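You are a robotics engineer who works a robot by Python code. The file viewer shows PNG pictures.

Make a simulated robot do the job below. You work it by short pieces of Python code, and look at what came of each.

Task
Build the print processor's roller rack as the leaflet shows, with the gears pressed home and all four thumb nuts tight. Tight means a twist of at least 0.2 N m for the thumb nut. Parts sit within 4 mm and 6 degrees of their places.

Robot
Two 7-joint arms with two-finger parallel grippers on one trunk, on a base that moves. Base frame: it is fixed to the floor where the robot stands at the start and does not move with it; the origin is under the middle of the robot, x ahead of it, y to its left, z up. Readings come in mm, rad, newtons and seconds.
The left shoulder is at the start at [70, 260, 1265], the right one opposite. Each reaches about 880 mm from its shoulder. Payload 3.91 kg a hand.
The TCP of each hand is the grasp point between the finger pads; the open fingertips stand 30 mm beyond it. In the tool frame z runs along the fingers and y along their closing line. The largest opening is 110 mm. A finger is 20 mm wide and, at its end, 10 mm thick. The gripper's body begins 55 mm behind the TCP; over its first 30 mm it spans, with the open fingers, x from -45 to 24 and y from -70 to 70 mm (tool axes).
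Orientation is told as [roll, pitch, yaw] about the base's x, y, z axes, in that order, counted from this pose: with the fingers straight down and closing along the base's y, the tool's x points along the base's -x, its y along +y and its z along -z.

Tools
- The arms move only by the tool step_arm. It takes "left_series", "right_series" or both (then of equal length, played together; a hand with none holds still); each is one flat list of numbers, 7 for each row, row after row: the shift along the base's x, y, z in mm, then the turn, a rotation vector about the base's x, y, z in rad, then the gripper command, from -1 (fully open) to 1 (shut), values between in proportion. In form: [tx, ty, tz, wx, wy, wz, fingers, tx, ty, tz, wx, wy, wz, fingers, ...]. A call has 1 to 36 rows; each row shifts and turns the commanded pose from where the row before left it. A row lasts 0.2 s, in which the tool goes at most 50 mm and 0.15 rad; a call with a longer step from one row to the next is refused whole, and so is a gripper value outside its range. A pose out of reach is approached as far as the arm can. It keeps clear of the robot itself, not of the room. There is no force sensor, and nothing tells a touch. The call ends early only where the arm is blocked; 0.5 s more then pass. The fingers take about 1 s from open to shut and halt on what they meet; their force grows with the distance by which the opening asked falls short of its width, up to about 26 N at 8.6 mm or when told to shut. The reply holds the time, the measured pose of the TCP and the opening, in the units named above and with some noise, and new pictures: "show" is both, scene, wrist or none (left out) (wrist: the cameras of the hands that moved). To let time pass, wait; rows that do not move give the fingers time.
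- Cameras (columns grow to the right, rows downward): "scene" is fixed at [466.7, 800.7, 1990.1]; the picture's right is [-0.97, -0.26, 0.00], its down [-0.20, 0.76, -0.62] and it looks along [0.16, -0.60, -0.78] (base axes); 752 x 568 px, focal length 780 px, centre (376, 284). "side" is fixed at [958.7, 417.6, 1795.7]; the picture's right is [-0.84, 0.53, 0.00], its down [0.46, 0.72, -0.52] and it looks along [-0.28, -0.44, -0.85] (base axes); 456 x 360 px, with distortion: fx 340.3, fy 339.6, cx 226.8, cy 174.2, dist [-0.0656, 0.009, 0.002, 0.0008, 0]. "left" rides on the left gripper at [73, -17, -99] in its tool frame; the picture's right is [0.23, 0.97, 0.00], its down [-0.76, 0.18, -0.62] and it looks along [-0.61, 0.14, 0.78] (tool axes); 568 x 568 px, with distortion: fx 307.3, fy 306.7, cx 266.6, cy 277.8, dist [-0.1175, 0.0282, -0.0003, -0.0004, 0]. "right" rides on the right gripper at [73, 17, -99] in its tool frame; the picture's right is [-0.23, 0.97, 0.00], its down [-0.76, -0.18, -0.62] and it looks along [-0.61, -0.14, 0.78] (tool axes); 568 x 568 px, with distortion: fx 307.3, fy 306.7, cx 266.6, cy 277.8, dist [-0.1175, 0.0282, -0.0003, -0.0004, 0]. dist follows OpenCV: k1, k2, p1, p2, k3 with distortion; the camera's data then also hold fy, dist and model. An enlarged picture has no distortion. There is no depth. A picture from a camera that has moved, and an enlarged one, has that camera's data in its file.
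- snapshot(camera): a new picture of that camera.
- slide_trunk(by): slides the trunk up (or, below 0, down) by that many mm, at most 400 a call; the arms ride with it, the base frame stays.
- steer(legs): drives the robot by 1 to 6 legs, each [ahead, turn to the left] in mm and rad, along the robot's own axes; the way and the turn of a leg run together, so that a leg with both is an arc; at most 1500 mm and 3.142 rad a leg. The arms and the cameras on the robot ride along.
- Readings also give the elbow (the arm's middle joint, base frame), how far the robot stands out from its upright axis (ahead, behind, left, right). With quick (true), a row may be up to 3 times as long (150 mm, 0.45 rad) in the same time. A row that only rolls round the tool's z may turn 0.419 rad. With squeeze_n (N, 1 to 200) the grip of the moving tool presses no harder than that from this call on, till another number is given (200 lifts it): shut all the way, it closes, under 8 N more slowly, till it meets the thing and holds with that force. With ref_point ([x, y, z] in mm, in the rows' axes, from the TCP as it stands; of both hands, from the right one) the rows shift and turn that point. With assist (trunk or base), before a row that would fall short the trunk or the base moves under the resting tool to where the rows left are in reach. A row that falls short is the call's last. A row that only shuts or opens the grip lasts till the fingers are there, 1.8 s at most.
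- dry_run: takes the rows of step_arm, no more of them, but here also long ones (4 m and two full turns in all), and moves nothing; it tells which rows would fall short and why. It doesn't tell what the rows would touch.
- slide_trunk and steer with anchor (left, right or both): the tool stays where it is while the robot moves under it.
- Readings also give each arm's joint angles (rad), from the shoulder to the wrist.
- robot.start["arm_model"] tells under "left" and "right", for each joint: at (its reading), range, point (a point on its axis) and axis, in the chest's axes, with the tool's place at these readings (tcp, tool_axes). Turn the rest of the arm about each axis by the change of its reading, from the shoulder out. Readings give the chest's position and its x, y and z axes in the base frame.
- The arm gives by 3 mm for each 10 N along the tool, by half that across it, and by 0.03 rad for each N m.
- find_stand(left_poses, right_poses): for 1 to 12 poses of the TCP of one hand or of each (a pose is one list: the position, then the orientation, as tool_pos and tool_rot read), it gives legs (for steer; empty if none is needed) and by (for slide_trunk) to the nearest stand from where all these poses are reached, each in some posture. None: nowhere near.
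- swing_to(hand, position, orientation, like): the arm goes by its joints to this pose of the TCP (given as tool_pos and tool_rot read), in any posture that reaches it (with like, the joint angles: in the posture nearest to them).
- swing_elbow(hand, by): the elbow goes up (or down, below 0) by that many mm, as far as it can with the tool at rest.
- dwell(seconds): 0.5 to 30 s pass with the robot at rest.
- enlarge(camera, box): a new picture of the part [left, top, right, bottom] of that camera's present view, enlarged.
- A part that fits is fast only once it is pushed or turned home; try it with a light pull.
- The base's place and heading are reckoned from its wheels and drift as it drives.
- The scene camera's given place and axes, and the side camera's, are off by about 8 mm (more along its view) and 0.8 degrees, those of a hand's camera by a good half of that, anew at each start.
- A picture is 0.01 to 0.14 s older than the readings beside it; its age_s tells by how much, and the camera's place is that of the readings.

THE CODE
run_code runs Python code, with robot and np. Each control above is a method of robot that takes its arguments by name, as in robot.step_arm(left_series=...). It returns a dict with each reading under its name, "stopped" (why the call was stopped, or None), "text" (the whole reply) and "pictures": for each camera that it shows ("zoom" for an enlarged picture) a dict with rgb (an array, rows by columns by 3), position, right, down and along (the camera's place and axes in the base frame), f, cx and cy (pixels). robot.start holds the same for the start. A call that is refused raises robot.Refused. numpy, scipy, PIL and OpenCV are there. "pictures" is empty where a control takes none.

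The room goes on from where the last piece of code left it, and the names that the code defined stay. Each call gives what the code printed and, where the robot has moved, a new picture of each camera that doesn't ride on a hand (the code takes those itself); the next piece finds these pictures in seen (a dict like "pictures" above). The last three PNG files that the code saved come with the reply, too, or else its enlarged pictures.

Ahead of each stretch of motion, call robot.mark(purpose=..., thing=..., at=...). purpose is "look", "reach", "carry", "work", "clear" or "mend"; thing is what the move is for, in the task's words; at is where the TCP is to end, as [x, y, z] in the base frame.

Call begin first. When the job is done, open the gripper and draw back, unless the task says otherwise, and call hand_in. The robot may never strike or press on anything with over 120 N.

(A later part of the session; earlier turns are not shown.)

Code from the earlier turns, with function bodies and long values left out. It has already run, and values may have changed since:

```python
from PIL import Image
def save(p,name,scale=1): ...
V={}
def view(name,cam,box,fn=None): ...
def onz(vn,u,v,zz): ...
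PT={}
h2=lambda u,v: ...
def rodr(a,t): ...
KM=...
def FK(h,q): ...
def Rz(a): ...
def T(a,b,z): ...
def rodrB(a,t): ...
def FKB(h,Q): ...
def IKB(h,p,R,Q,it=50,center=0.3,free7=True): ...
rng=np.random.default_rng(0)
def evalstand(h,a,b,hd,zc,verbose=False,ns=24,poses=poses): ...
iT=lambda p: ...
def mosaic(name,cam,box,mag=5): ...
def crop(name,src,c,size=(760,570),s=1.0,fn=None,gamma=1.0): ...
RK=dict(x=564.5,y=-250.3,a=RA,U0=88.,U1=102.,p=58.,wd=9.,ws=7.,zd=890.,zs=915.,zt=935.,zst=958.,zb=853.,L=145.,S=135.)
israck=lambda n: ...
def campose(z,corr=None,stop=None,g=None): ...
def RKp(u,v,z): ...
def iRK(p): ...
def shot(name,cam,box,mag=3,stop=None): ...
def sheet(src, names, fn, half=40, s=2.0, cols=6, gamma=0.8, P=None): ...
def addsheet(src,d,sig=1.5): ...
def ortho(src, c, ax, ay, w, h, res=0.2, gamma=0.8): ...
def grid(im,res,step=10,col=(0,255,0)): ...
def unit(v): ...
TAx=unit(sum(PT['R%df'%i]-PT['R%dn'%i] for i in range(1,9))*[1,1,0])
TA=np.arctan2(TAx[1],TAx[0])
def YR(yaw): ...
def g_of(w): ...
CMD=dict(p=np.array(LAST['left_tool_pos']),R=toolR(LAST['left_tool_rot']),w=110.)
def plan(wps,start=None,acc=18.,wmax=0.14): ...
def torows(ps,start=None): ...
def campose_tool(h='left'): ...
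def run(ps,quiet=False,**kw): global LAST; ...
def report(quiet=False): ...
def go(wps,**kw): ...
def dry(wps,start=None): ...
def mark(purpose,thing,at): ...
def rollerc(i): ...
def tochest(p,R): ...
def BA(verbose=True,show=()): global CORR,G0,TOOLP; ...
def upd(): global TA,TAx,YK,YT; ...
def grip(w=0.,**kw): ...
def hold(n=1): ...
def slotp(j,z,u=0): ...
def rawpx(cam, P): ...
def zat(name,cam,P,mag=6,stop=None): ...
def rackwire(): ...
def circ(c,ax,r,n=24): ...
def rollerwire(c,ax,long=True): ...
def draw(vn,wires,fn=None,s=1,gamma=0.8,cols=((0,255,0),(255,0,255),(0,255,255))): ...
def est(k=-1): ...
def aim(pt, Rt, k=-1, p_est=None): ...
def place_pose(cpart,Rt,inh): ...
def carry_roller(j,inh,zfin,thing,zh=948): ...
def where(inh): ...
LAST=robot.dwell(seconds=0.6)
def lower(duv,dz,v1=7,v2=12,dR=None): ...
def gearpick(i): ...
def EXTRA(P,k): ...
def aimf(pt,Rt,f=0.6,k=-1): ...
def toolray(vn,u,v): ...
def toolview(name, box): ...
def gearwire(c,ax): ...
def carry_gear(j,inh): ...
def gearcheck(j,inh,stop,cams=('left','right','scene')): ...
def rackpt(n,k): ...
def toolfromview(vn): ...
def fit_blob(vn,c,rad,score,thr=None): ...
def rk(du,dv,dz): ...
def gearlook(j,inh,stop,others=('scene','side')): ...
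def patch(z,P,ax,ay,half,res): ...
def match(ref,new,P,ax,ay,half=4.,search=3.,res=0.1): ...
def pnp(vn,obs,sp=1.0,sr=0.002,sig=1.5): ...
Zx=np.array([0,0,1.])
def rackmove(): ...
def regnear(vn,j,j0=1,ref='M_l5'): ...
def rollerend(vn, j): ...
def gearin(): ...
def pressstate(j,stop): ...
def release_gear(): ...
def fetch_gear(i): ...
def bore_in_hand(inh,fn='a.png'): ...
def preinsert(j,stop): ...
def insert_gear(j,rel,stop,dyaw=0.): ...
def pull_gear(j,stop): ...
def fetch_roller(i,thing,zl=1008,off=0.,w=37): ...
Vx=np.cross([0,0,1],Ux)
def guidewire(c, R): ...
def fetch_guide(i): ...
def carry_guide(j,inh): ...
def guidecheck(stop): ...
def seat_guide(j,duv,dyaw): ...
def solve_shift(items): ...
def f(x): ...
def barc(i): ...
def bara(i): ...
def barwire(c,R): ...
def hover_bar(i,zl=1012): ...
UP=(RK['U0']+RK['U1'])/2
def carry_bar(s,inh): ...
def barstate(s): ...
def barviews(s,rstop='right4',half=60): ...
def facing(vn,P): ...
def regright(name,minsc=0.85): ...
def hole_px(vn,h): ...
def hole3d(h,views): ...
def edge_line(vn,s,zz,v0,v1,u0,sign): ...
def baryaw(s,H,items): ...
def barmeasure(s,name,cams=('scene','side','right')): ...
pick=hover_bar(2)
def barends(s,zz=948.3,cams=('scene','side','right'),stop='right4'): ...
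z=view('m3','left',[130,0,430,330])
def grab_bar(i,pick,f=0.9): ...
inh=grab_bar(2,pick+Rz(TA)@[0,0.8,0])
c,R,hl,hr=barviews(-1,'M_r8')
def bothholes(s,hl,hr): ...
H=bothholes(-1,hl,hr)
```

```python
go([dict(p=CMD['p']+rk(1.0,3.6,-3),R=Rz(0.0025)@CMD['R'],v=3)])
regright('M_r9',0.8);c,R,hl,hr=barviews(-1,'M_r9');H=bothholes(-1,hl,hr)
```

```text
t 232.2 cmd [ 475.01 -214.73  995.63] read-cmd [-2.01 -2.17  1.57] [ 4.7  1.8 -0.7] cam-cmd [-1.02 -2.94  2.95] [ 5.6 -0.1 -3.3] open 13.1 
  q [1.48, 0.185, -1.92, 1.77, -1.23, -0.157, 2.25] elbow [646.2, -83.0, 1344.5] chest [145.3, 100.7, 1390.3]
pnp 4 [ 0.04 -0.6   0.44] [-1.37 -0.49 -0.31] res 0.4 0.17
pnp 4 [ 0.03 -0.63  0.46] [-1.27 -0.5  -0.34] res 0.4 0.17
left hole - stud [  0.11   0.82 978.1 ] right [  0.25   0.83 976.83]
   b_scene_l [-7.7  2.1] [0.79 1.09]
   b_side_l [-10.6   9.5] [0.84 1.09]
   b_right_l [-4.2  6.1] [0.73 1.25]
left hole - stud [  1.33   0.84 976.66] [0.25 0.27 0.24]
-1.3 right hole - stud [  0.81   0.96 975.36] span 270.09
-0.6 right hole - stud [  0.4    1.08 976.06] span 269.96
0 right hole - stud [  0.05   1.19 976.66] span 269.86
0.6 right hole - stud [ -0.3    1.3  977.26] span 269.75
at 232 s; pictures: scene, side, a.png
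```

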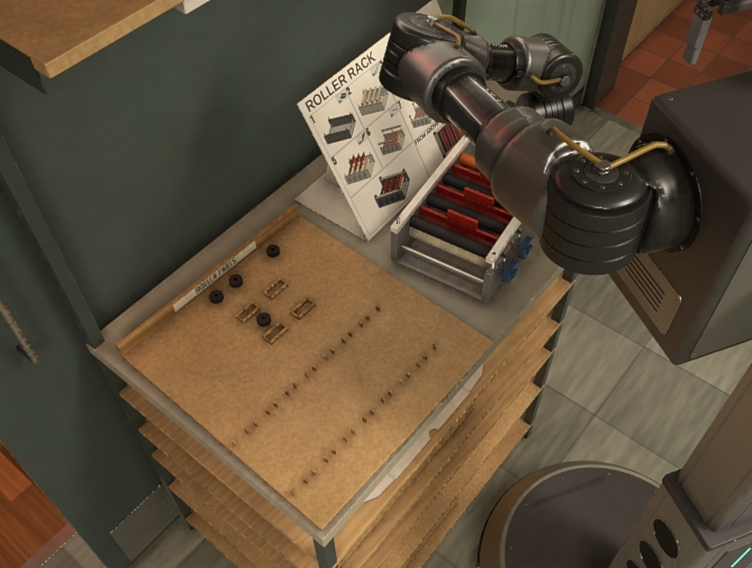

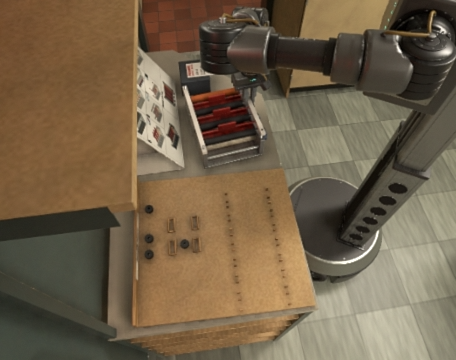

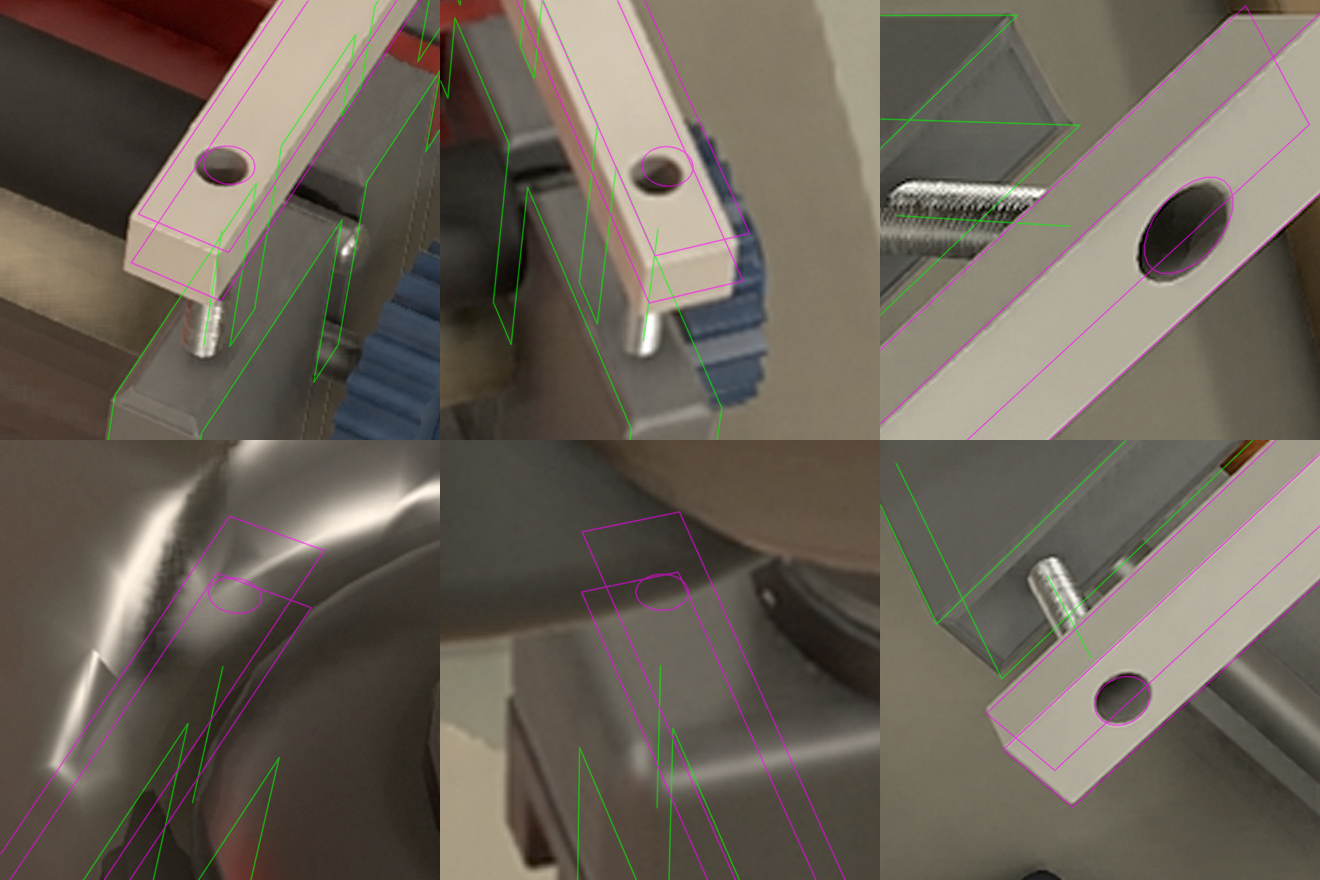

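```python
go([dict(p=CMD['p']+rk(-0.9,-0.9,-1.3),R=Rz(0.002)@CMD['R'],v=2)])
regright('M_r9',0.8);c,R,hl,hr=barviews(-1,'M_r9');H=bothholes(-1,hl,hr)
```

```text
t 232.7 cmd [ 473.91 -215.36  994.33] read-cmd [-2.91 -2.54  2.07] [ 4.1 -0.1 -2.7] cam-cmd [-2.19 -1.67  2.49] [ 5.1 -1.1 -3.7] open 13.1 
  q [1.477, 0.18, -1.922, 1.766, -1.229, -0.159, 2.251] elbow [646.2, -86.2, 1344.5] chest [145.2, 100.7, 1390.3]
pnp 4 [ 0.02 -0.64  0.45] [-1.27 -0.51 -0.54] res 0.4 0.17
pnp 4 [ 0.05 -0.61  0.44] [-1.48 -0.48 -0.36] res 0.3 0.16
left hole - stud [ -1.98   0.07 976.8 ] right [ -1.62   0.08 975.56]
   b_scene_l [-7.5 -0.7] [0.78 1.09]
   b_side_l [-14.4   6.8] [0.85 1.08]
   b_right_l [-11.9  15.2] [0.74 1.24]
left hole - stud [ -0.5   -0.61 975.17] [0.22 0.29 0.27]
-1.3 right hole - stud [ -0.65  -0.51 973.87] span 270.11
-0.6 right hole - stud [ -1.05  -0.38 974.57] span 269.98
0 right hole - stud [ -1.4   -0.27 975.17] span 269.87
0.6 right hole - stud [ -1.75  -0.16 975.77] span 269.77
at 233 s; pictures: scene, side, a.png
```

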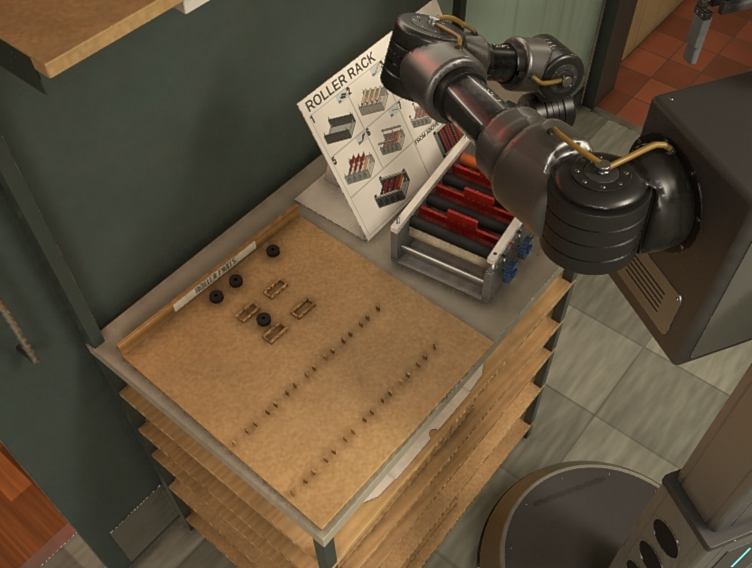

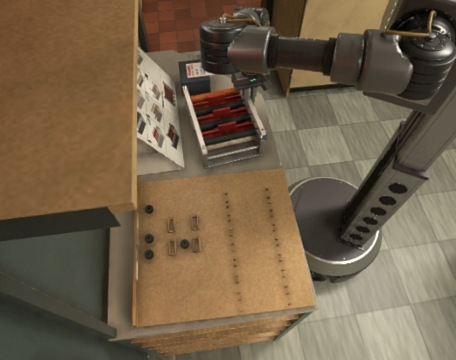

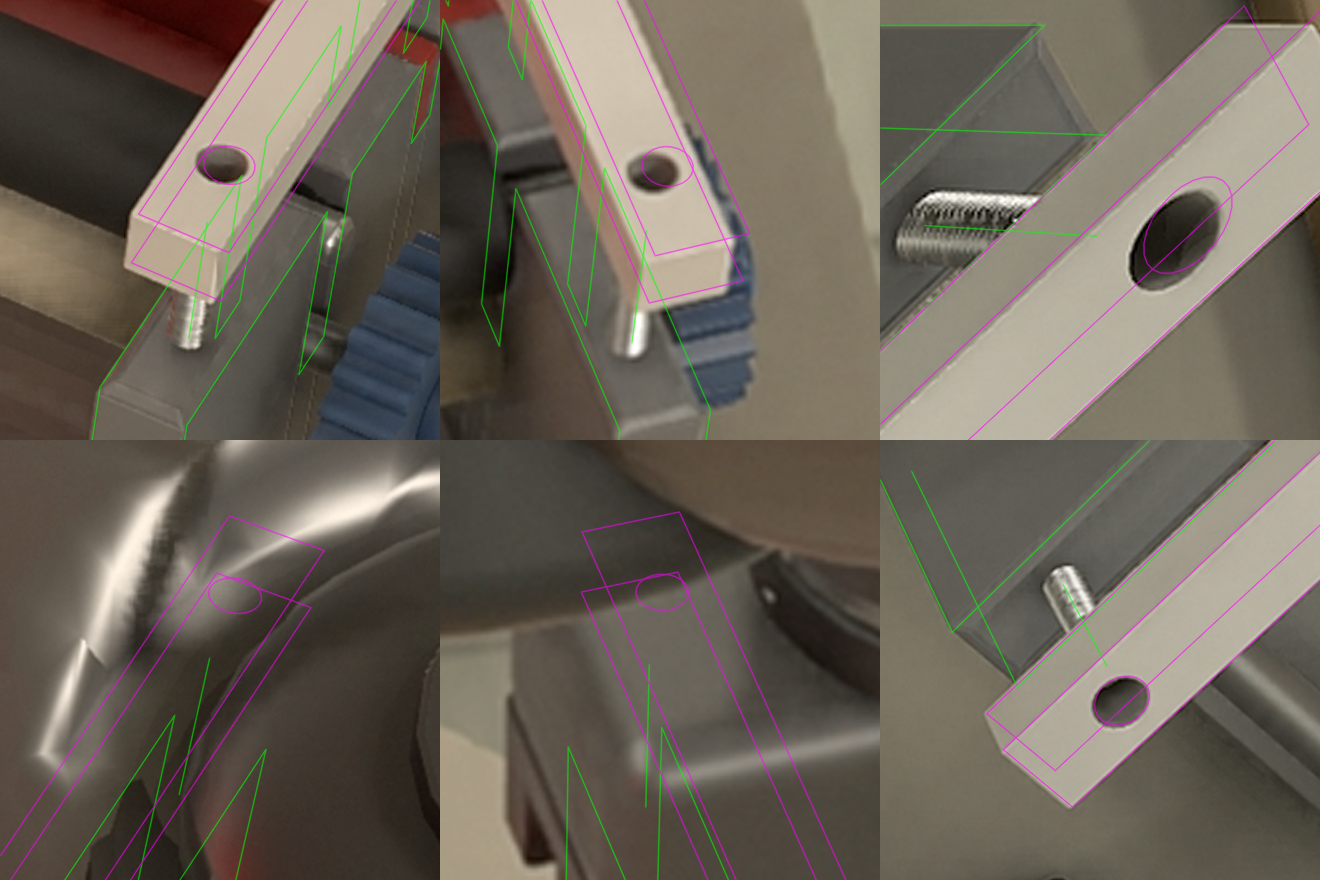

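```python
p0=CMD['p'].copy()
go([dict(p=p0+rk(0.25,0.15,-1),v=2),dict(p=p0+rk(0.25,0.15,-8),v=3)])
c,R,hl,hr=barviews(-1,'M_r9')
```

```text
t 233.7 cmd [ 474.19 -215.28  986.33] read-cmd [-0.79 -2.32  1.67] [ 4.1 -0.1 -6.7] cam-cmd [ 0.04 -3.45  2.47] [ 4.1  0.6 -3.9] open 13.1 
  q [1.461, 0.18, -1.929, 1.749, -1.22, -0.168, 2.234] elbow [646.5, -83.8, 1338.9] chest [145.1, 100.7, 1390.3]
left hole - stud [  0.84   0.05 968.5 ] right [  0.63   0.06 967.45]
at 234 s; pictures: scene, side, a.png
```

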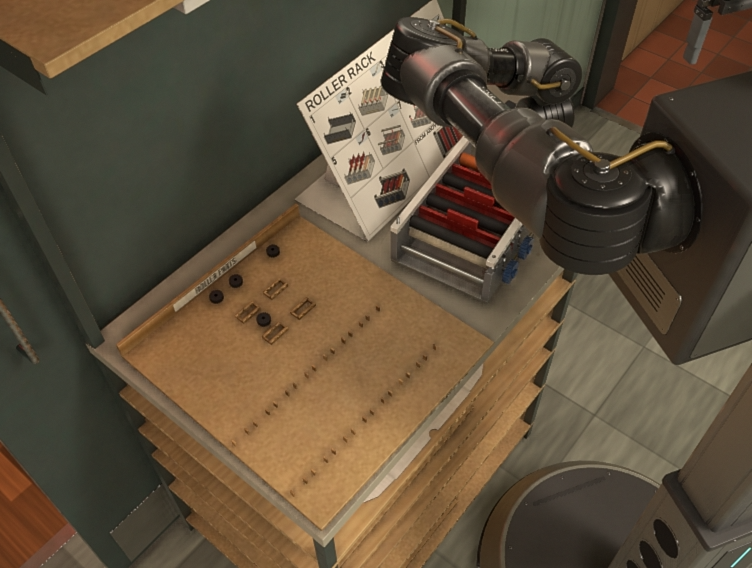

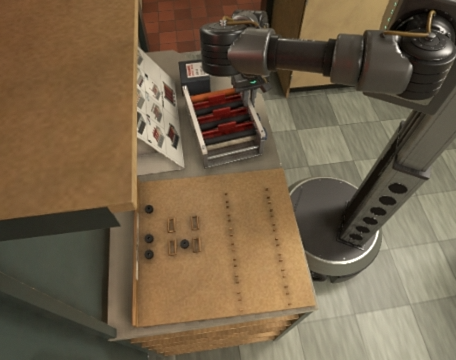

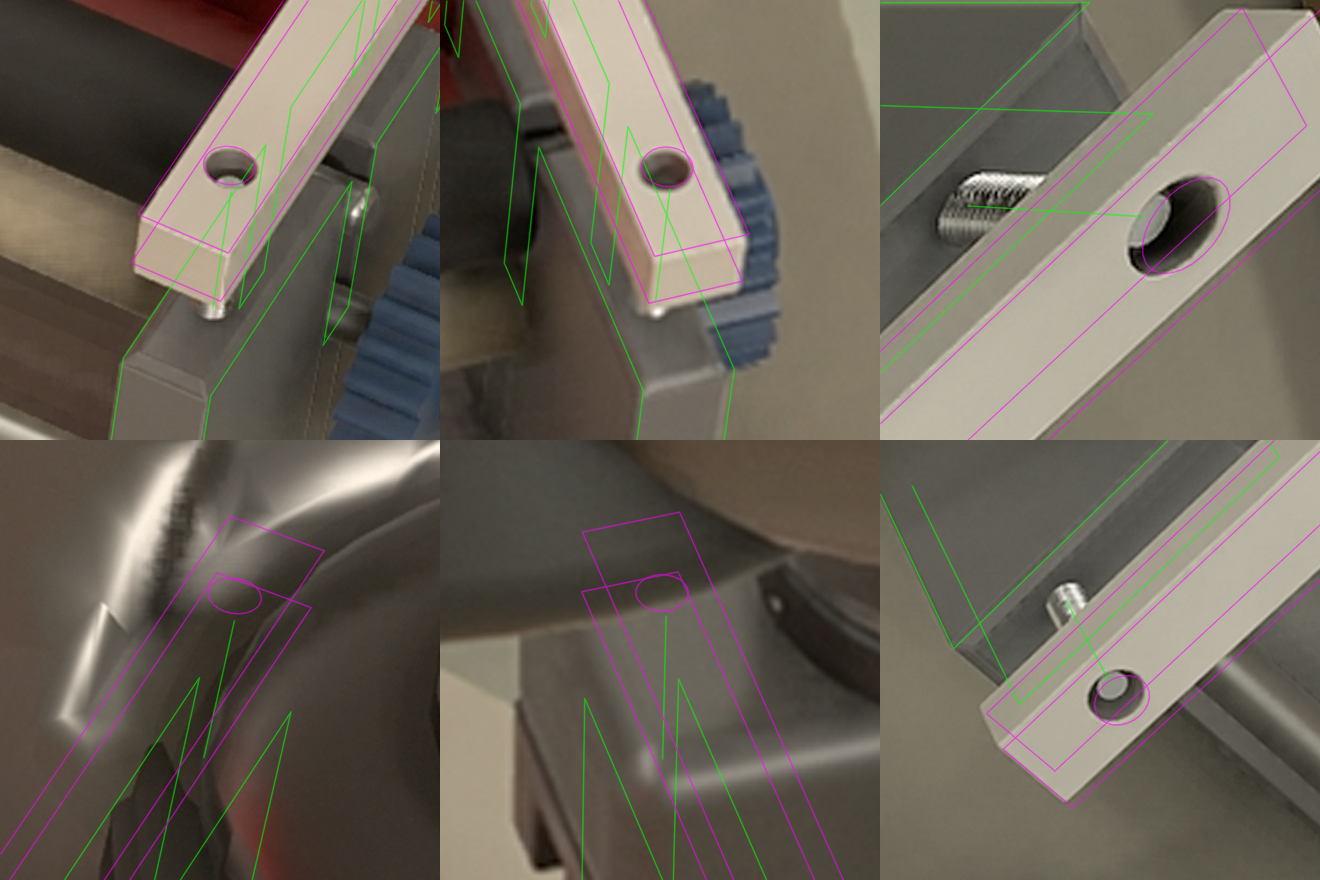

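```python
p0=CMD['p'].copy()
go([dict(p=p0-[0,0,15],v=7),dict(p=p0-[0,0,18.6],v=3)])
c,R,hl,hr=barviews(-1,'M_r9')
ims=[grid(ortho('c17',PT[n],TAx,-np.cross(Zx,TAx),40,40,0.1,0.6),0.1,5) for n in('N3','N2')]
vd=unit(PT['N4']-campose(V['M_sc2'])[1]);ax=unit(np.cross(vd,Zx));ims.append(grid(ortho('M_sc2',PT['N4'],ax,np.cross(vd,ax),40,40,0.1,0.6),0.1,5));print('view tilt',np.degrees(np.arccos(-vd[2])))
Image.fromarray(np.hstack(ims)).save('b.png')
ST={'nl':RKp(-UP,RK['S'],0),'nr':RKp(-UP,-RK['S'],0),'fl':RKp(UP,RK['S'],0),'fr':RKp(UP,-RK['S'],0)}
for dz in(0,-30,-60):
    out=[]
    for n,p in [(n,np.r_[PT[n][:2],z]) for n in('N1','N2','N3') for z in(890,1005)]+[(k,v+[0,0,z]) for k,v in ST.items() for z in(981,1012)]:
        pc,Rc,_,_=tochest(p-[0,0,dz],YR(TA));ns=60;lo,hi=KM['left']['rg'].T;Q0=np.array(LAST['left_joint angles'])+rng.normal(0,0.3,(ns,7))
        Q,e,mg,P=IKB('left',np.tile(pc,(ns,1)),np.tile(Rc,(ns,1,1)),np.clip(Q0,lo,hi));sc=np.where((e<1)&(Q[:,2]<-1.2),mg[:,:6].min(1),-1);j=sc.argmax()
        out.append('%s@%d m%.2f q4 %.2f q7 %.1f'%(n,p[2],sc[j],Q[j,3],Q[j,6]%(2*np.pi)))
    print(dz,out)
```

```text
t 234.9 cmd [ 474.19 -215.28  967.73] read-cmd [-2.39 -1.42  1.77] [ 1.7 -1.5  0.3] cam-cmd [-1.27 -2.59  2.77] [ 2.8  1.4 -0.5] open 13.1 
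  q [1.426, 0.176, -1.943, 1.716, -1.199, -0.195, 2.211] elbow [644.2, -84.1, 1325.0] chest [144.9, 100.7, 1390.3]
left hole - stud [ -1.48   0.47 949.87] right [ -0.28   0.48 949.28]
view tilt 37.11841121355146
0 ['N1@890 m0.15 q4 0.33 q7 2.4', 'N1@1005 m0.24 q4 0.69 q7 2.2', 'N2@890 m0.15 q4 0.32 q7 2.3', 'N2@1005 m0.24 q4 0.65 q7 2.0', 'N3@890 m0.06 q4 0.28 q7 2.4', 'N3@1005 m0.26 q4 0.55 q7 1.9', 'nl@981 m0.28 q4 2.17 q7 3.8', 'nl@1012 m0.28 q4 2.24 q7 3.8', 'nr@981 m0.24 q4 1.06 q7 3.3', 'nr@1012 m0.25 q4 1.15 q7 3.4', 'fl@981 m0.29 q4 1.63 q7 3.0', 'fl@1012 m0.27 q4 1.69 q7 3.1', 'fr@981 m-1.00 q4 0.36 q7 3.2', 'fr@1012 m-1.00 q4 0.40 q7 3.1']
-30 ['N1@890 m0.36 q4 0.39 q7 2.2', 'N1@1005 m0.21 q4 0.77 q7 2.2', 'N2@890 m0.35 q4 0.38 q7 2.1', 'N2@1005 m0.21 q4 0.73 q7 2.0', 'N3@890 m0.25 q4 0.35 q7 2.2', 'N3@1005 m0.21 q4 0.64 q7 1.9', 'nl@981 m0.28 q4 2.23 q7 3.8', 'nl@1012 m0.22 q4 2.29 q7 3.9', 'nr@981 m0.25 q4 1.15 q7 3.4', 'nr@1012 m0.26 q4 1.21 q7 3.5', 'fl@981 m0.27 q4 1.68 q7 3.1', 'fl@1012 m0.26 q4 1.74 q7 3.1', 'fr@981 m-1.00 q4 0.40 q7 3.1', 'fr@1012 m0.01 q4 0.49 q7 3.1']
-60 ['N1@890 m0.34 q4 0.46 q7 2.1', 'N1@1005 m0.19 q4 0.84 q7 2.2', 'N2@890 m0.38 q4 0.45 q7 2.0', 'N2@1005 m0.17 q4 0.79 q7 2.0', 'N3@890 m0.37 q4 0.41 q7 2.0', 'N3@1005 m0.16 q4 0.70 q7 1.9', 'nl@981 m0.22 q4 2.29 q7 3.9', 'nl@1012 m0.17 q4 2.35 q7 3.9', 'nr@981 m0.26 q4 1.21 q7 3.5', 'nr@1012 m0.26 q4 1.27 q7 3.5', 'fl@981 m0.26 q4 1.74 q7 3.1', 'fl@1012 m0.25 q4 1.78 q7 3.2', 'fr@981 m0.00 q4 0.49 q7 3.1', 'fr@1012 m0.08 q4 0.53 q7 3.0']
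at 235 s; pictures: scene, side, a.png, b.png
```

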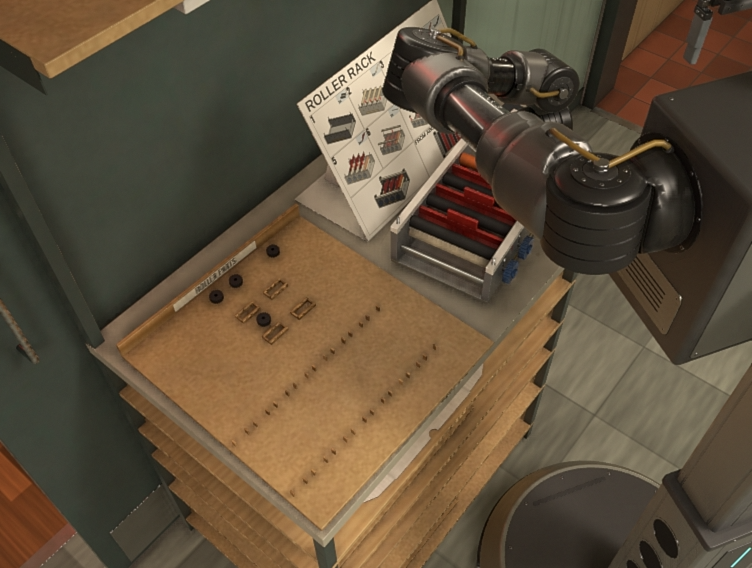

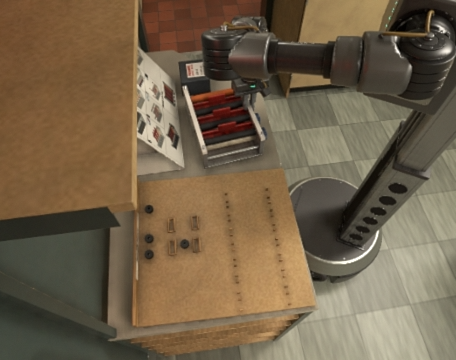

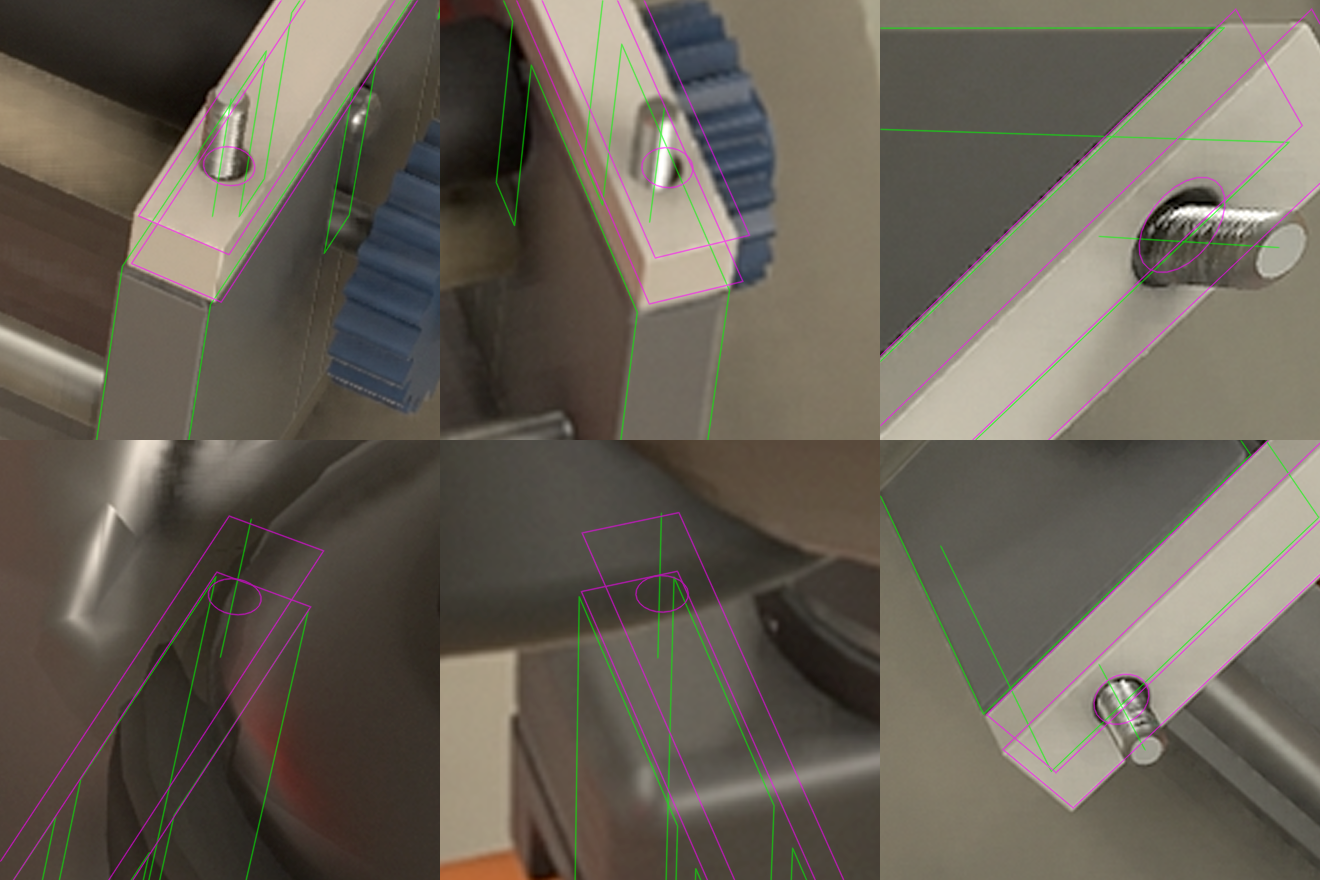

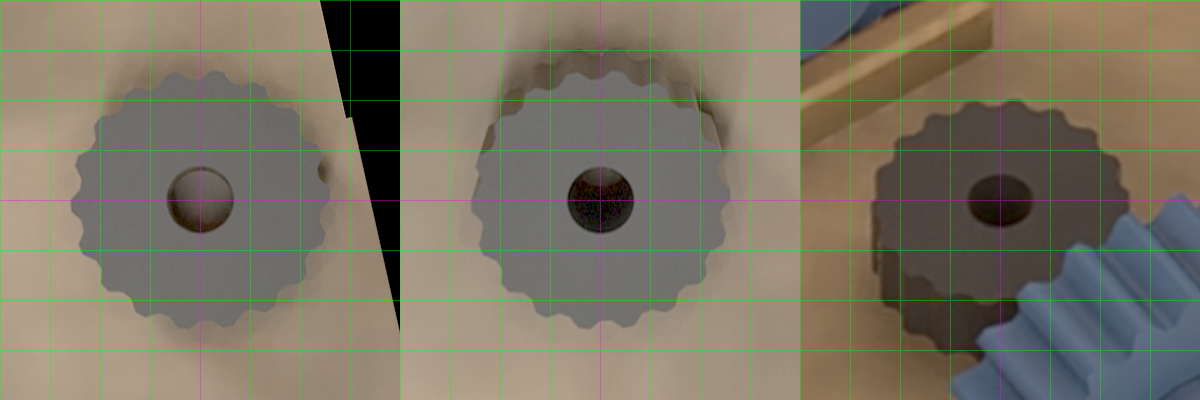

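```python
import inspect
z=view('s_all','scene',[0,0,752,568],'s_all.png')
z=view('d_all','side',[0,0,456,360],'d_all.png')
z=zat('s_n','scene',(PT['N2']+PT['N4'])/2,6); save(z,'s_n.png')
print(KM['left']['rg'])
```

```text
[[-1.15  2.97]
 [-0.4   2.57]
 [-2.57  2.57]
 [ 0.03  2.51]
 [-1.47  1.47]
 [-2.01  2.01]
 [-3.    3.  ]]
at 235 s; pictures: s_all.png, d_all.png, s_n.png
```

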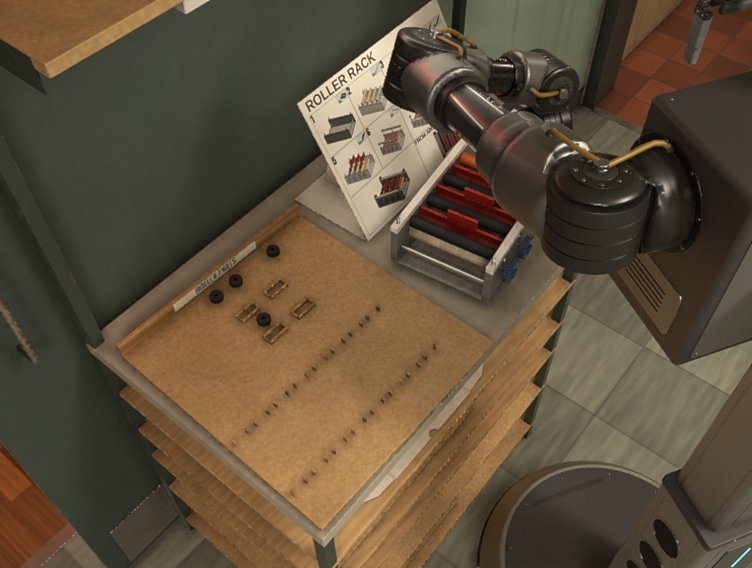

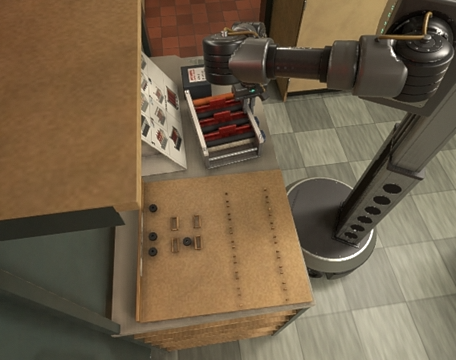

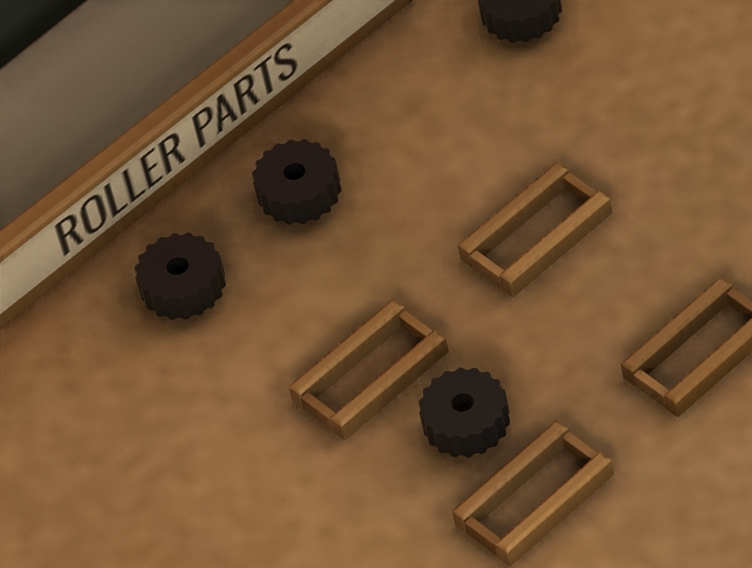

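```python
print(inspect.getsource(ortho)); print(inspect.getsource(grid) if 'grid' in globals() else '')
z=view('lf7','scene',[345,140,470,234],'lf7.png')
z=zat('s_n4','scene',PT['N4'],6)
# holder corners
for nm,uv in {'h1a':(290,388),'h1b':(395,300),'h1c':(447,336),'h1d':(342,426),'h2a':(454,513),'h2b':(560,421),'h2c':(613,459),'h2d':(507,553)}.items():
    for zz in (864,866):
        P=onz(V['s_n'],*uv,zz) if False else None
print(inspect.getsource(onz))
```

```text
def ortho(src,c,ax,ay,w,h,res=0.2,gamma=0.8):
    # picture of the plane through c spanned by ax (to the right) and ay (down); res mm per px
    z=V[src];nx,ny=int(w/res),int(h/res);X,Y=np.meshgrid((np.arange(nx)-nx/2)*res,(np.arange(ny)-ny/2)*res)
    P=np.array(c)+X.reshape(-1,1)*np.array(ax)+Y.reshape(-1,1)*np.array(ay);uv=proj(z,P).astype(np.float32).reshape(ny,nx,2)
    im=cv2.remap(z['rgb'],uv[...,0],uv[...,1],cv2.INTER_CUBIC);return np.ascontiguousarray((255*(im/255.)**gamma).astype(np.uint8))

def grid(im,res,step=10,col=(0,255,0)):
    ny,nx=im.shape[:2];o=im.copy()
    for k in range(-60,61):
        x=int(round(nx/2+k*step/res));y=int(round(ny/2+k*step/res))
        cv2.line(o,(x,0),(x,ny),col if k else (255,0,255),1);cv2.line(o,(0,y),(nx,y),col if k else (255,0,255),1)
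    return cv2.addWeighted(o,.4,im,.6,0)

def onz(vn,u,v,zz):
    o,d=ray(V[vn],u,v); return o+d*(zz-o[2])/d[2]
at 235 s; pictures: lf7.png
```

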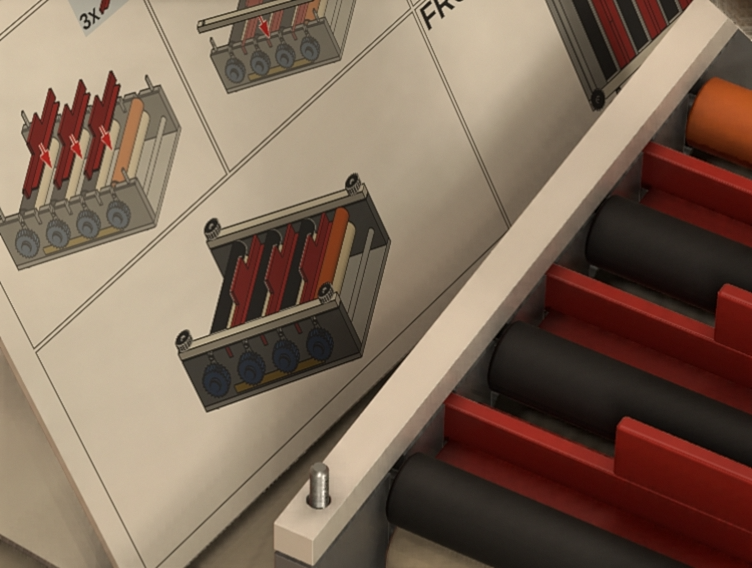

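```python
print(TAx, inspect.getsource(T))
TAy=np.cross(Zx,TAx)
c=PT['N4'].copy();c[2]=865
a=grid(ortho('s_n4',c,-TAy,-TAx,110,100,0.2),0.2,10)
z=zat('d_n4','side',PT['N4'],6)
b=grid(ortho('d_n4',c,-TAy,-TAx,110,100,0.2),0.2,10)
Image.fromarray(np.hstack([a,b])).save('o.png')
for nm,uv in {'h1a':(290,388),'h1b':(395,300),'h1c':(447,336),'h1d':(342,426),'h2a':(454,513),'h2b':(560,421),'h2c':(613,459),'h2d':(507,553)}.items():
    print(nm,iT(onz('s_n',*uv,865)))
```

```text
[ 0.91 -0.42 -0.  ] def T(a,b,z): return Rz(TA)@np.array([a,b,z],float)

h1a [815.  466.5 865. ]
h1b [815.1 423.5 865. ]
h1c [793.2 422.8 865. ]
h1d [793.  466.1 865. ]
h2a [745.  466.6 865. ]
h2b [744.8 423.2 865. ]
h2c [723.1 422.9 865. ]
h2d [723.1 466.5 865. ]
at 235 s; pictures: o.png
```

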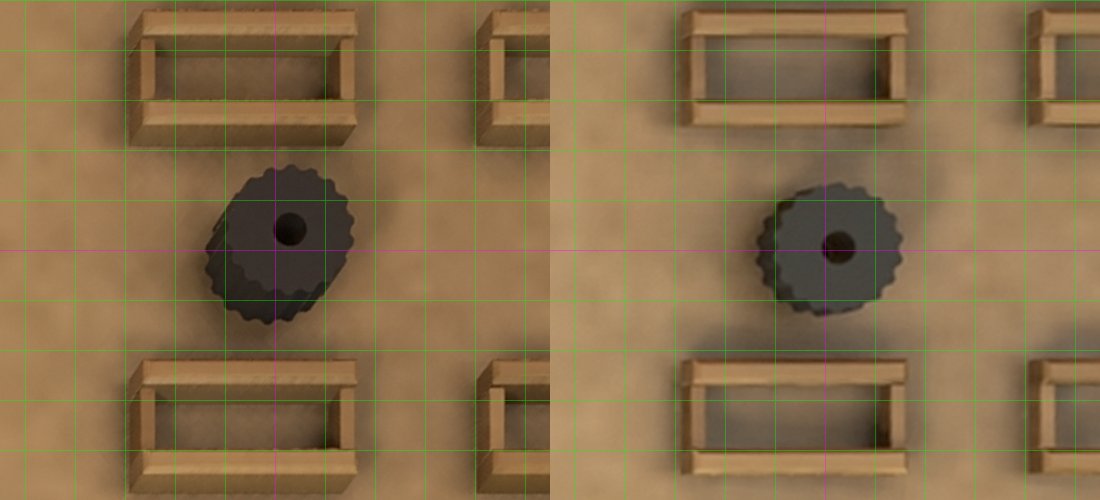

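```python
ims=[]
for cam,k in (('left','nl'),('left','nr'),('right','nr'),('right','nl'),('scene','fl'),('scene','nl')):
    P=ST[k]+np.array([0,0,956.])
    try:
        z=zat('st_'+cam+k,cam,P,8)
        d=np.linalg.norm(z['position']-P); s=12/(z['f']/d)
        n=crop('tmp','st_'+cam+k,P,(380,380),s,gamma=0.8); ims.append(n['rgb'])
    except Exception as e: print(cam,k,e); ims.append(np.zeros((380,380,3),np.uint8))
Image.fromarray(np.vstack([np.hstack(ims[:3]),np.hstack(ims[3:])])).save('o.png')
```

```text
at 235 s; pictures: o.png
```

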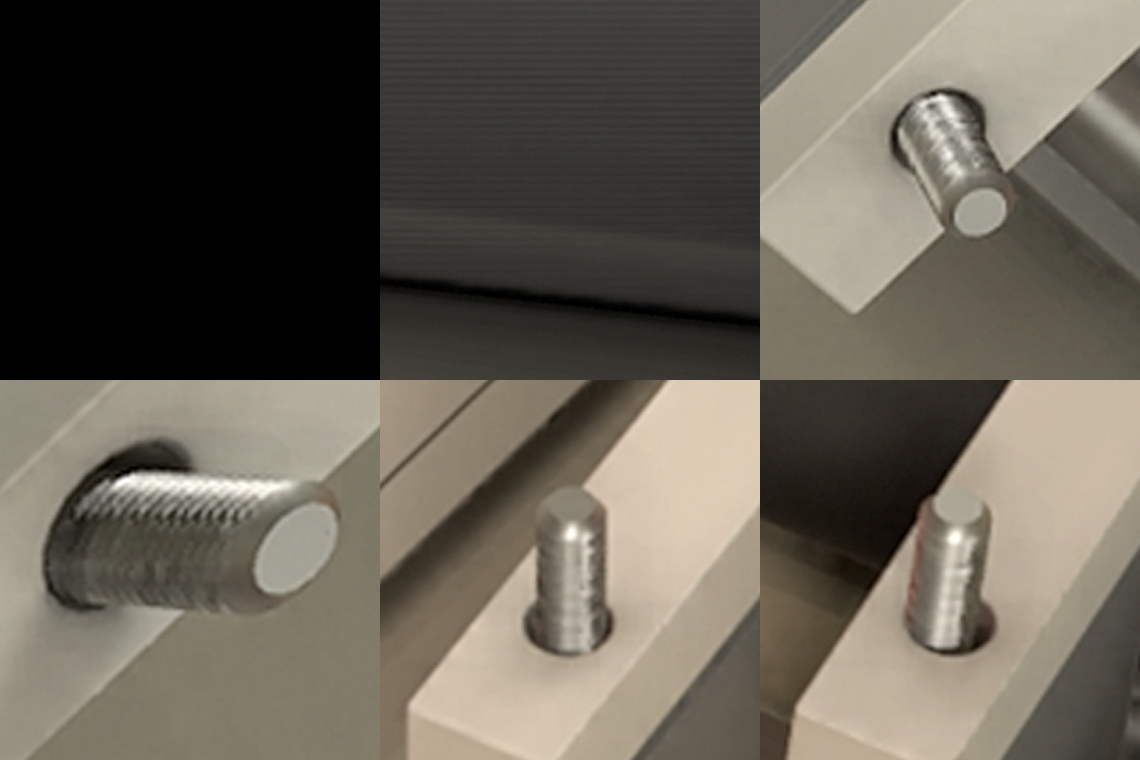

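```python
q0=np.array(LAST['left_joint angles'])
tg={k:PT[k]*[1,1,0]+[0,0,890.5] for k in ['N1','N2','N3','N4']}
tg.update({k+'h':PT[k]*[1,1,0]+[0,0,960] for k in ['N1','N3']})
tg.update({k:ST[k]+[0,0,982] for k in ST}); tg.update({k+'h':ST[k]+[0,0,1015] for k in ['fr']})
def follow(q,p0,p1,R,dz,n=12):
    Q=q[None].copy()
    for t in np.linspace(0,1,n):
        p=p0+(p1-p0)*t
        pc,Rc,Rb,c=tochest(p-[0,0,dz],R)
        Q,e,mg,P=IKB('left',pc,Rc,Q,it=25)
    return Q[0],e[0],mg[0],(Rb@P[0].T).T+c+[0,0,dz]
for dz in (-60,-100,-140,-180,-220):
    print('dz',dz)
    for k,p in tg.items():
        q,e,mg,P=follow(q0,CMD['p'],p,YR(TA),dz)
        print('  ',k,'err %.1f'%e,'mg %.2f j%d'%(mg[:6].min(),mg[:6].argmin()+1),q.round(2),'elbow',P[3].round(0))
```

```text
dz -60
   N1 err 0.0 mg 0.34 j5 [ 1.32  0.57 -1.95  0.46 -1.13  0.35  2.1 ] elbow [ 729.   38. 1236.]
   N2 err 0.0 mg 0.37 j5 [ 1.3   0.7  -1.99  0.44 -1.09  0.42  1.97] elbow [ 748.   87. 1236.]
   N3 err 0.0 mg 0.37 j4 [ 1.3   0.74 -2.14  0.41 -1.01  0.57  1.98] elbow [ 752.  104. 1233.]
   N4 err 0.0 mg 0.34 j5 [ 1.19  1.14 -1.65  1.3  -1.12 -0.04  2.24] elbow [ 766.  248. 1260.]
   N1h err 0.0 mg 0.23 j5 [ 1.48  0.69 -1.92  0.74 -1.24  0.25  2.18] elbow [ 754.   73. 1291.]
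   N3h err 0.0 mg 0.23 j5 [ 1.44  0.87 -1.93  0.6  -1.24  0.32  1.88] elbow [ 770.  138. 1286.]
   nl err 0.0 mg 0.22 j4 [ 1.64  0.43 -2.05  2.29 -1.18 -0.25 -2.4 ] elbow [ 712.  -17. 1340.]
   nr err 0.0 mg 0.26 j2 [ 1.59 -0.15 -1.97  1.21 -1.2   0.16 -2.82] elbow [ 545. -154. 1327.]
   fl err 0.0 mg 0.26 j5 [ 1.62  0.69 -1.97  1.74 -1.21 -0.02  3.12] elbow [ 755.   69. 1333.]
   fr err 0.0 mg 0.01 j3 [ 1.55 -0.23 -2.56  0.49 -0.94  0.81  3.09] elbow [ 525. -160. 1297.]
   frh err 0.0 mg 0.08 j3 [ 1.62 -0.21 -2.49  0.53 -1.03  0.79  3.03] elbow [ 530. -160. 1322.]
dz -100
   N1 err 0.0 mg 0.26 j5 [ 1.4   0.65 -1.89  0.64 -1.21  0.25  2.13] elbow [ 747.   61. 1228.]
   N2 err 0.0 mg 0.27 j5 [ 1.38  0.79 -1.88  0.6  -1.2   0.28  1.96] elbow [ 762.  112. 1227.]
   N3 err 0.0 mg 0.29 j5 [ 1.37  0.82 -1.95  0.5  -1.18  0.38  1.87] elbow [ 764.  123. 1224.]
   N4 err 0.0 mg 0.28 j5 [ 1.33  1.18 -1.73  1.38 -1.19 -0.02  2.28] elbow [ 769.  257. 1246.]
   N1h err 0.0 mg 0.19 j5 [ 1.58  0.72 -1.98  0.83 -1.27  0.28  2.23] elbow [ 759.   82. 1282.]
   N3h err 0.0 mg 0.17 j5 [ 1.56  0.91 -1.97  0.69 -1.29  0.31  1.91] elbow [ 774.  152. 1275.]
   nl err 0.0 mg 0.15 j4 [ 1.76  0.43 -2.04  2.36 -1.17 -0.15 -2.34] elbow [ 709.  -14. 1342.]
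   nr err 0.0 mg 0.26 j2 [ 1.7  -0.14 -1.99  1.28 -1.19  0.24 -2.76] elbow [ 547. -152. 1324.]
   fl err 0.0 mg 0.24 j5 [ 1.73  0.69 -2.    1.79 -1.22  0.05 -3.12] elbow [ 754.   73. 1327.]
   fr err 0.0 mg 0.09 j3 [ 1.63 -0.21 -2.47  0.54 -1.04  0.79  3.03] elbow [ 531. -160. 1287.]
   frh err 0.0 mg 0.12 j3 [ 1.69 -0.2  -2.44  0.58 -1.09  0.8   3.01] elbow [ 534. -158. 1312.]
dz -140
   N1 err 0.0 mg 0.22 j5 [ 1.51  0.7  -1.94  0.77 -1.24  0.25  2.2 ] elbow [ 756.   76. 1220.]
   N2 err 0.0 mg 0.22 j5 [ 1.49  0.85 -1.92  0.72 -1.25  0.27  2.01] elbow [ 769.  129. 1218.]
   N3 err 0.0 mg 0.22 j5 [ 1.47  0.88 -1.94  0.63 -1.25  0.31  1.89] elbow [ 771.  143. 1214.]
   N4 err 0.0 mg 0.21 j5 [ 1.49  1.21 -1.81  1.45 -1.25  0.01  2.32] elbow [ 770.  265. 1230.]
   N1h err 0.0 mg 0.16 j5 [ 1.69  0.73 -2.05  0.89 -1.31  0.32  2.26] elbow [ 760.   88. 1271.]
   N3h err 0.0 mg 0.12 j5 [ 1.68  0.93 -2.05  0.75 -1.34  0.33  1.93] elbow [ 775.  159. 1263.]
   nl err 0.0 mg 0.11 j4 [ 1.87  0.44 -2.02  2.41 -1.16 -0.04 -2.3 ] elbow [ 706.   -5. 1343.]
   nr err 0.0 mg 0.27 j2 [ 1.79 -0.14 -2.    1.33 -1.18  0.32 -2.72] elbow [ 545. -147. 1320.]
   fl err 0.0 mg 0.23 j5 [ 1.84  0.69 -2.04  1.83 -1.24  0.13 -3.09] elbow [ 751.   77. 1320.]
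   fr err 0.0 mg 0.12 j3 [ 1.71 -0.2  -2.44  0.59 -1.09  0.8   3.01] elbow [ 535. -157. 1277.]
   frh err 0.0 mg 0.11 j3 [ 1.78 -0.19 -2.45  0.63 -1.11  0.85  3.02] elbow [ 535. -155. 1302.]
dz -180
   N1 err 0.0 mg 0.19 j5 [ 1.61  0.73 -2.    0.85 -1.28  0.29  2.24] elbow [ 760.   84. 1210.]
   N2 err 0.0 mg 0.17 j5 [ 1.6   0.87 -1.99  0.81 -1.3   0.28  2.05] elbow [ 772.  138. 1207.]
   N3 err 0.0 mg 0.16 j5 [ 1.59  0.92 -1.99  0.71 -1.3   0.31  1.92] elbow [ 774.  154. 1203.]
   N4 err 0.0 mg 0.14 j5 [ 1.65  1.23 -1.9   1.49 -1.32  0.05  2.35] elbow [ 769.  270. 1213.]
   N1h err 0.0 mg 0.13 j5 [ 1.79  0.73 -2.13  0.92 -1.34  0.37  2.27] elbow [ 758.   90. 1260.]
   N3h err 0.0 mg 0.07 j5 [ 1.79  0.92 -2.13  0.78 -1.39  0.37  1.93] elbow [ 773.  161. 1249.]
   nl err 0.0 mg 0.08 j4 [ 1.99  0.45 -1.98  2.44 -1.15  0.08 -2.28] elbow [ 701.   10. 1341.]
   nr err 0.0 mg 0.27 j2 [ 1.89 -0.13 -2.    1.36 -1.17  0.41 -2.7 ] elbow [ 541. -140. 1314.]
   fl err 0.0 mg 0.21 j5 [ 1.95  0.68 -2.07  1.85 -1.25  0.21 -3.07] elbow [ 745.   83. 1312.]
   fr err 0.0 mg 0.11 j3 [ 1.79 -0.19 -2.46  0.63 -1.11  0.86  3.02] elbow [ 534. -154. 1267.]
   frh err 0.0 mg 0.07 j3 [ 1.86 -0.2  -2.5   0.66 -1.09  0.93  3.04] elbow [ 531. -151. 1290.]
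dz -220
   N1 err 0.0 mg 0.15 j5 [ 1.72  0.73 -2.07  0.9  -1.31  0.33  2.26] elbow [ 760.   88. 1199.]
   N2 err 0.0 mg 0.12 j5 [ 1.72  0.88 -2.06  0.85 -1.34  0.32  2.07] elbow [ 772.  143. 1194.]
   N3 err 0.0 mg 0.11 j5 [ 1.71  0.93 -2.07  0.76 -1.36  0.34  1.93] elbow [ 774.  160. 1190.]
   N4 err 0.0 mg 0.08 j5 [ 1.82  1.23 -2.    1.53 -1.39  0.09  2.37] elbow [ 767.  274. 1196.]
   N1h err 0.0 mg 0.09 j5 [ 1.89  0.71 -2.2   0.93 -1.38  0.44  2.27] elbow [ 753.   89. 1248.]
   N3h err 0.0 mg 0.02 j5 [ 1.9   0.9  -2.22  0.77 -1.44  0.42  1.91] elbow [ 769.  157. 1235.]
   nl err 0.0 mg 0.07 j4 [ 2.09  0.47 -1.94  2.45 -1.14  0.21 -2.27] elbow [ 696.   30. 1335.]
   nr err 0.0 mg 0.27 j2 [ 1.98 -0.13 -2.01  1.37 -1.16  0.5  -2.69] elbow [ 534. -131. 1306.]
   fl err 0.0 mg 0.20 j5 [ 2.06  0.67 -2.09  1.86 -1.27  0.3  -3.07] elbow [ 736.   89. 1303.]
   fr err 0.0 mg 0.05 j3 [ 1.87 -0.2  -2.51  0.67 -1.09  0.95  3.05] elbow [ 530. -150. 1255.]
   frh err 2.8 mg 0.00 j3 [ 1.93 -0.21 -2.57  0.68 -1.05  1.04  3.08] elbow [ 524. -146. 1277.]
at 235 s; pictures: none, as the robot has not moved
```

```python
print(list(PT.keys()))
view('s_all','scene',[0,0,752,568]);view('d_all','side',[0,0,456,360])
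for k in ['N1','N3','N4']:
    q,e,mg,P=follow(q0,CMD['p'],tg[k],YR(TA),-110)
    print(k,[iT(x).round(0) for x in P[3:]])
pp,RR,P,J=FK('left',q0);pc,Rc,Rb,c=tochest(CMD['p'],CMD['R']);Pw=(Rb@P.T).T+c
print(Pw.round(0))
a=draw('s_all',[[Pw[1:]],[circ(Pw[4],Zx,80),circ(Pw[5],Zx,80)]]);b=draw('d_all',[[Pw[1:]],[circ(Pw[4],Zx,80),circ(Pw[5],Zx,80)]],s=568/360)
Image.fromarray(np.hstack([a,b[:568]])).save('o.png')
for k in PT:
    if k.lower().startswith('l'): print(k,iT(PT[k]).round(0))
```

```text
['B1f', 'B1n', 'B2f', 'B2n', 'N1', 'N2', 'N3', 'N4', 'R1f', 'R1n', 'R2f', 'R2n', 'R3f', 'R3n', 'R4f', 'R4n', 'R5f', 'R5n', 'R6f', 'R6n', 'R7f', 'R7n', 'R8f', 'R8n', 'Sfl', 'Sfr', 'Snl', 'Snr', 'Kfi0+', 'Kno2-', 'Kfi-2+', 'Kfi3-', 'Kno-1-', 'Kfi-1-', 'Kno-1+', 'Kno-2-', 'Sflb', 'Kno0+', 'Kfi-3-', 'Kfi-2-', 'Kno-3-', 'Kfi1+', 'Kno1+', 'Kni0+', 'Kfi2+', 'Snrb', 'Kno1-', 'Kni1-', 'Kfi-3+', 'Kfi3+', 'Cnor', 'Kni3+', 'Cnol', 'Kno2+', 'Kfi2-', 'Snlb', 'Kno3+', 'Kno0-', 'Kfi0-', 'Kno-3+', 'Cfil', 'Kni2+', 'Kno3-', 'Kfi1-', 'Sfrb', 'Kfi-1+', 'Kni0-', 'Kni1+', 'Kno-2+', 'L1', 'L10', 'L11', 'L3', 'L4', 'L5', 'L6', 'L7', 'L8', 'L9', 'Kni3-', 'Cnil', 'W-3', 'W-1', 'W1', 'W3', 'Kni0-B', 'Kni2-B', 'Kni2+B', 'Kni-2-', 'Kni0+B', 'U1fm', 'U1fp', 'U1nm', 'U1np', 'U1tf', 'U1tn', 'U1wf', 'U1wn', 'U2fm', 'U2fp', 'U2nm', 'U2np', 'U2tf', 'U2tn', 'U2wf', 'U2wn', 'U3fm', 'U3fp', 'U3nm', 'U3np', 'U3tf', 'U3tn', 'U3wf', 'U3wn']
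N1 [array([ 651.,  378., 1226.]), array([ 860.,  300., 1156.]), array([ 870.,  316., 1080.]), array([ 870.,  316., 1026.])]
N3 [array([ 639.,  442., 1221.]), array([ 863.,  434., 1153.]), array([ 871.,  460., 1080.]), array([ 871.,  460., 1026.])]
N4 [array([ 586.,  561., 1242.]), array([ 768.,  441., 1158.]), array([ 768.,  440., 1080.]), array([ 768.,  440., 1026.])]
[[ 338.  153. 1390.]
 [ 397.  195. 1390.]
 [ 478.  117. 1374.]
 [ 644.  -85. 1325.]
 [ 483. -229. 1235.]
 [ 473. -217. 1159.]
 [ 473. -217. 1104.]]
L1 [ 851.   67. 1014.]
L10 [ 780. -100.  870.]
L11 [ 824. -240.  933.]
L3 [ 863. -133. 1011.]
L4 [809.  65. 937.]
L5 [803. 165. 937.]
L6 [ 847.  167. 1014.]
L7 [815. -37. 933.]
L8 [808. -98. 918.]
L9 [ 812. -176.  919.]
at 235 s; pictures: o.png
```

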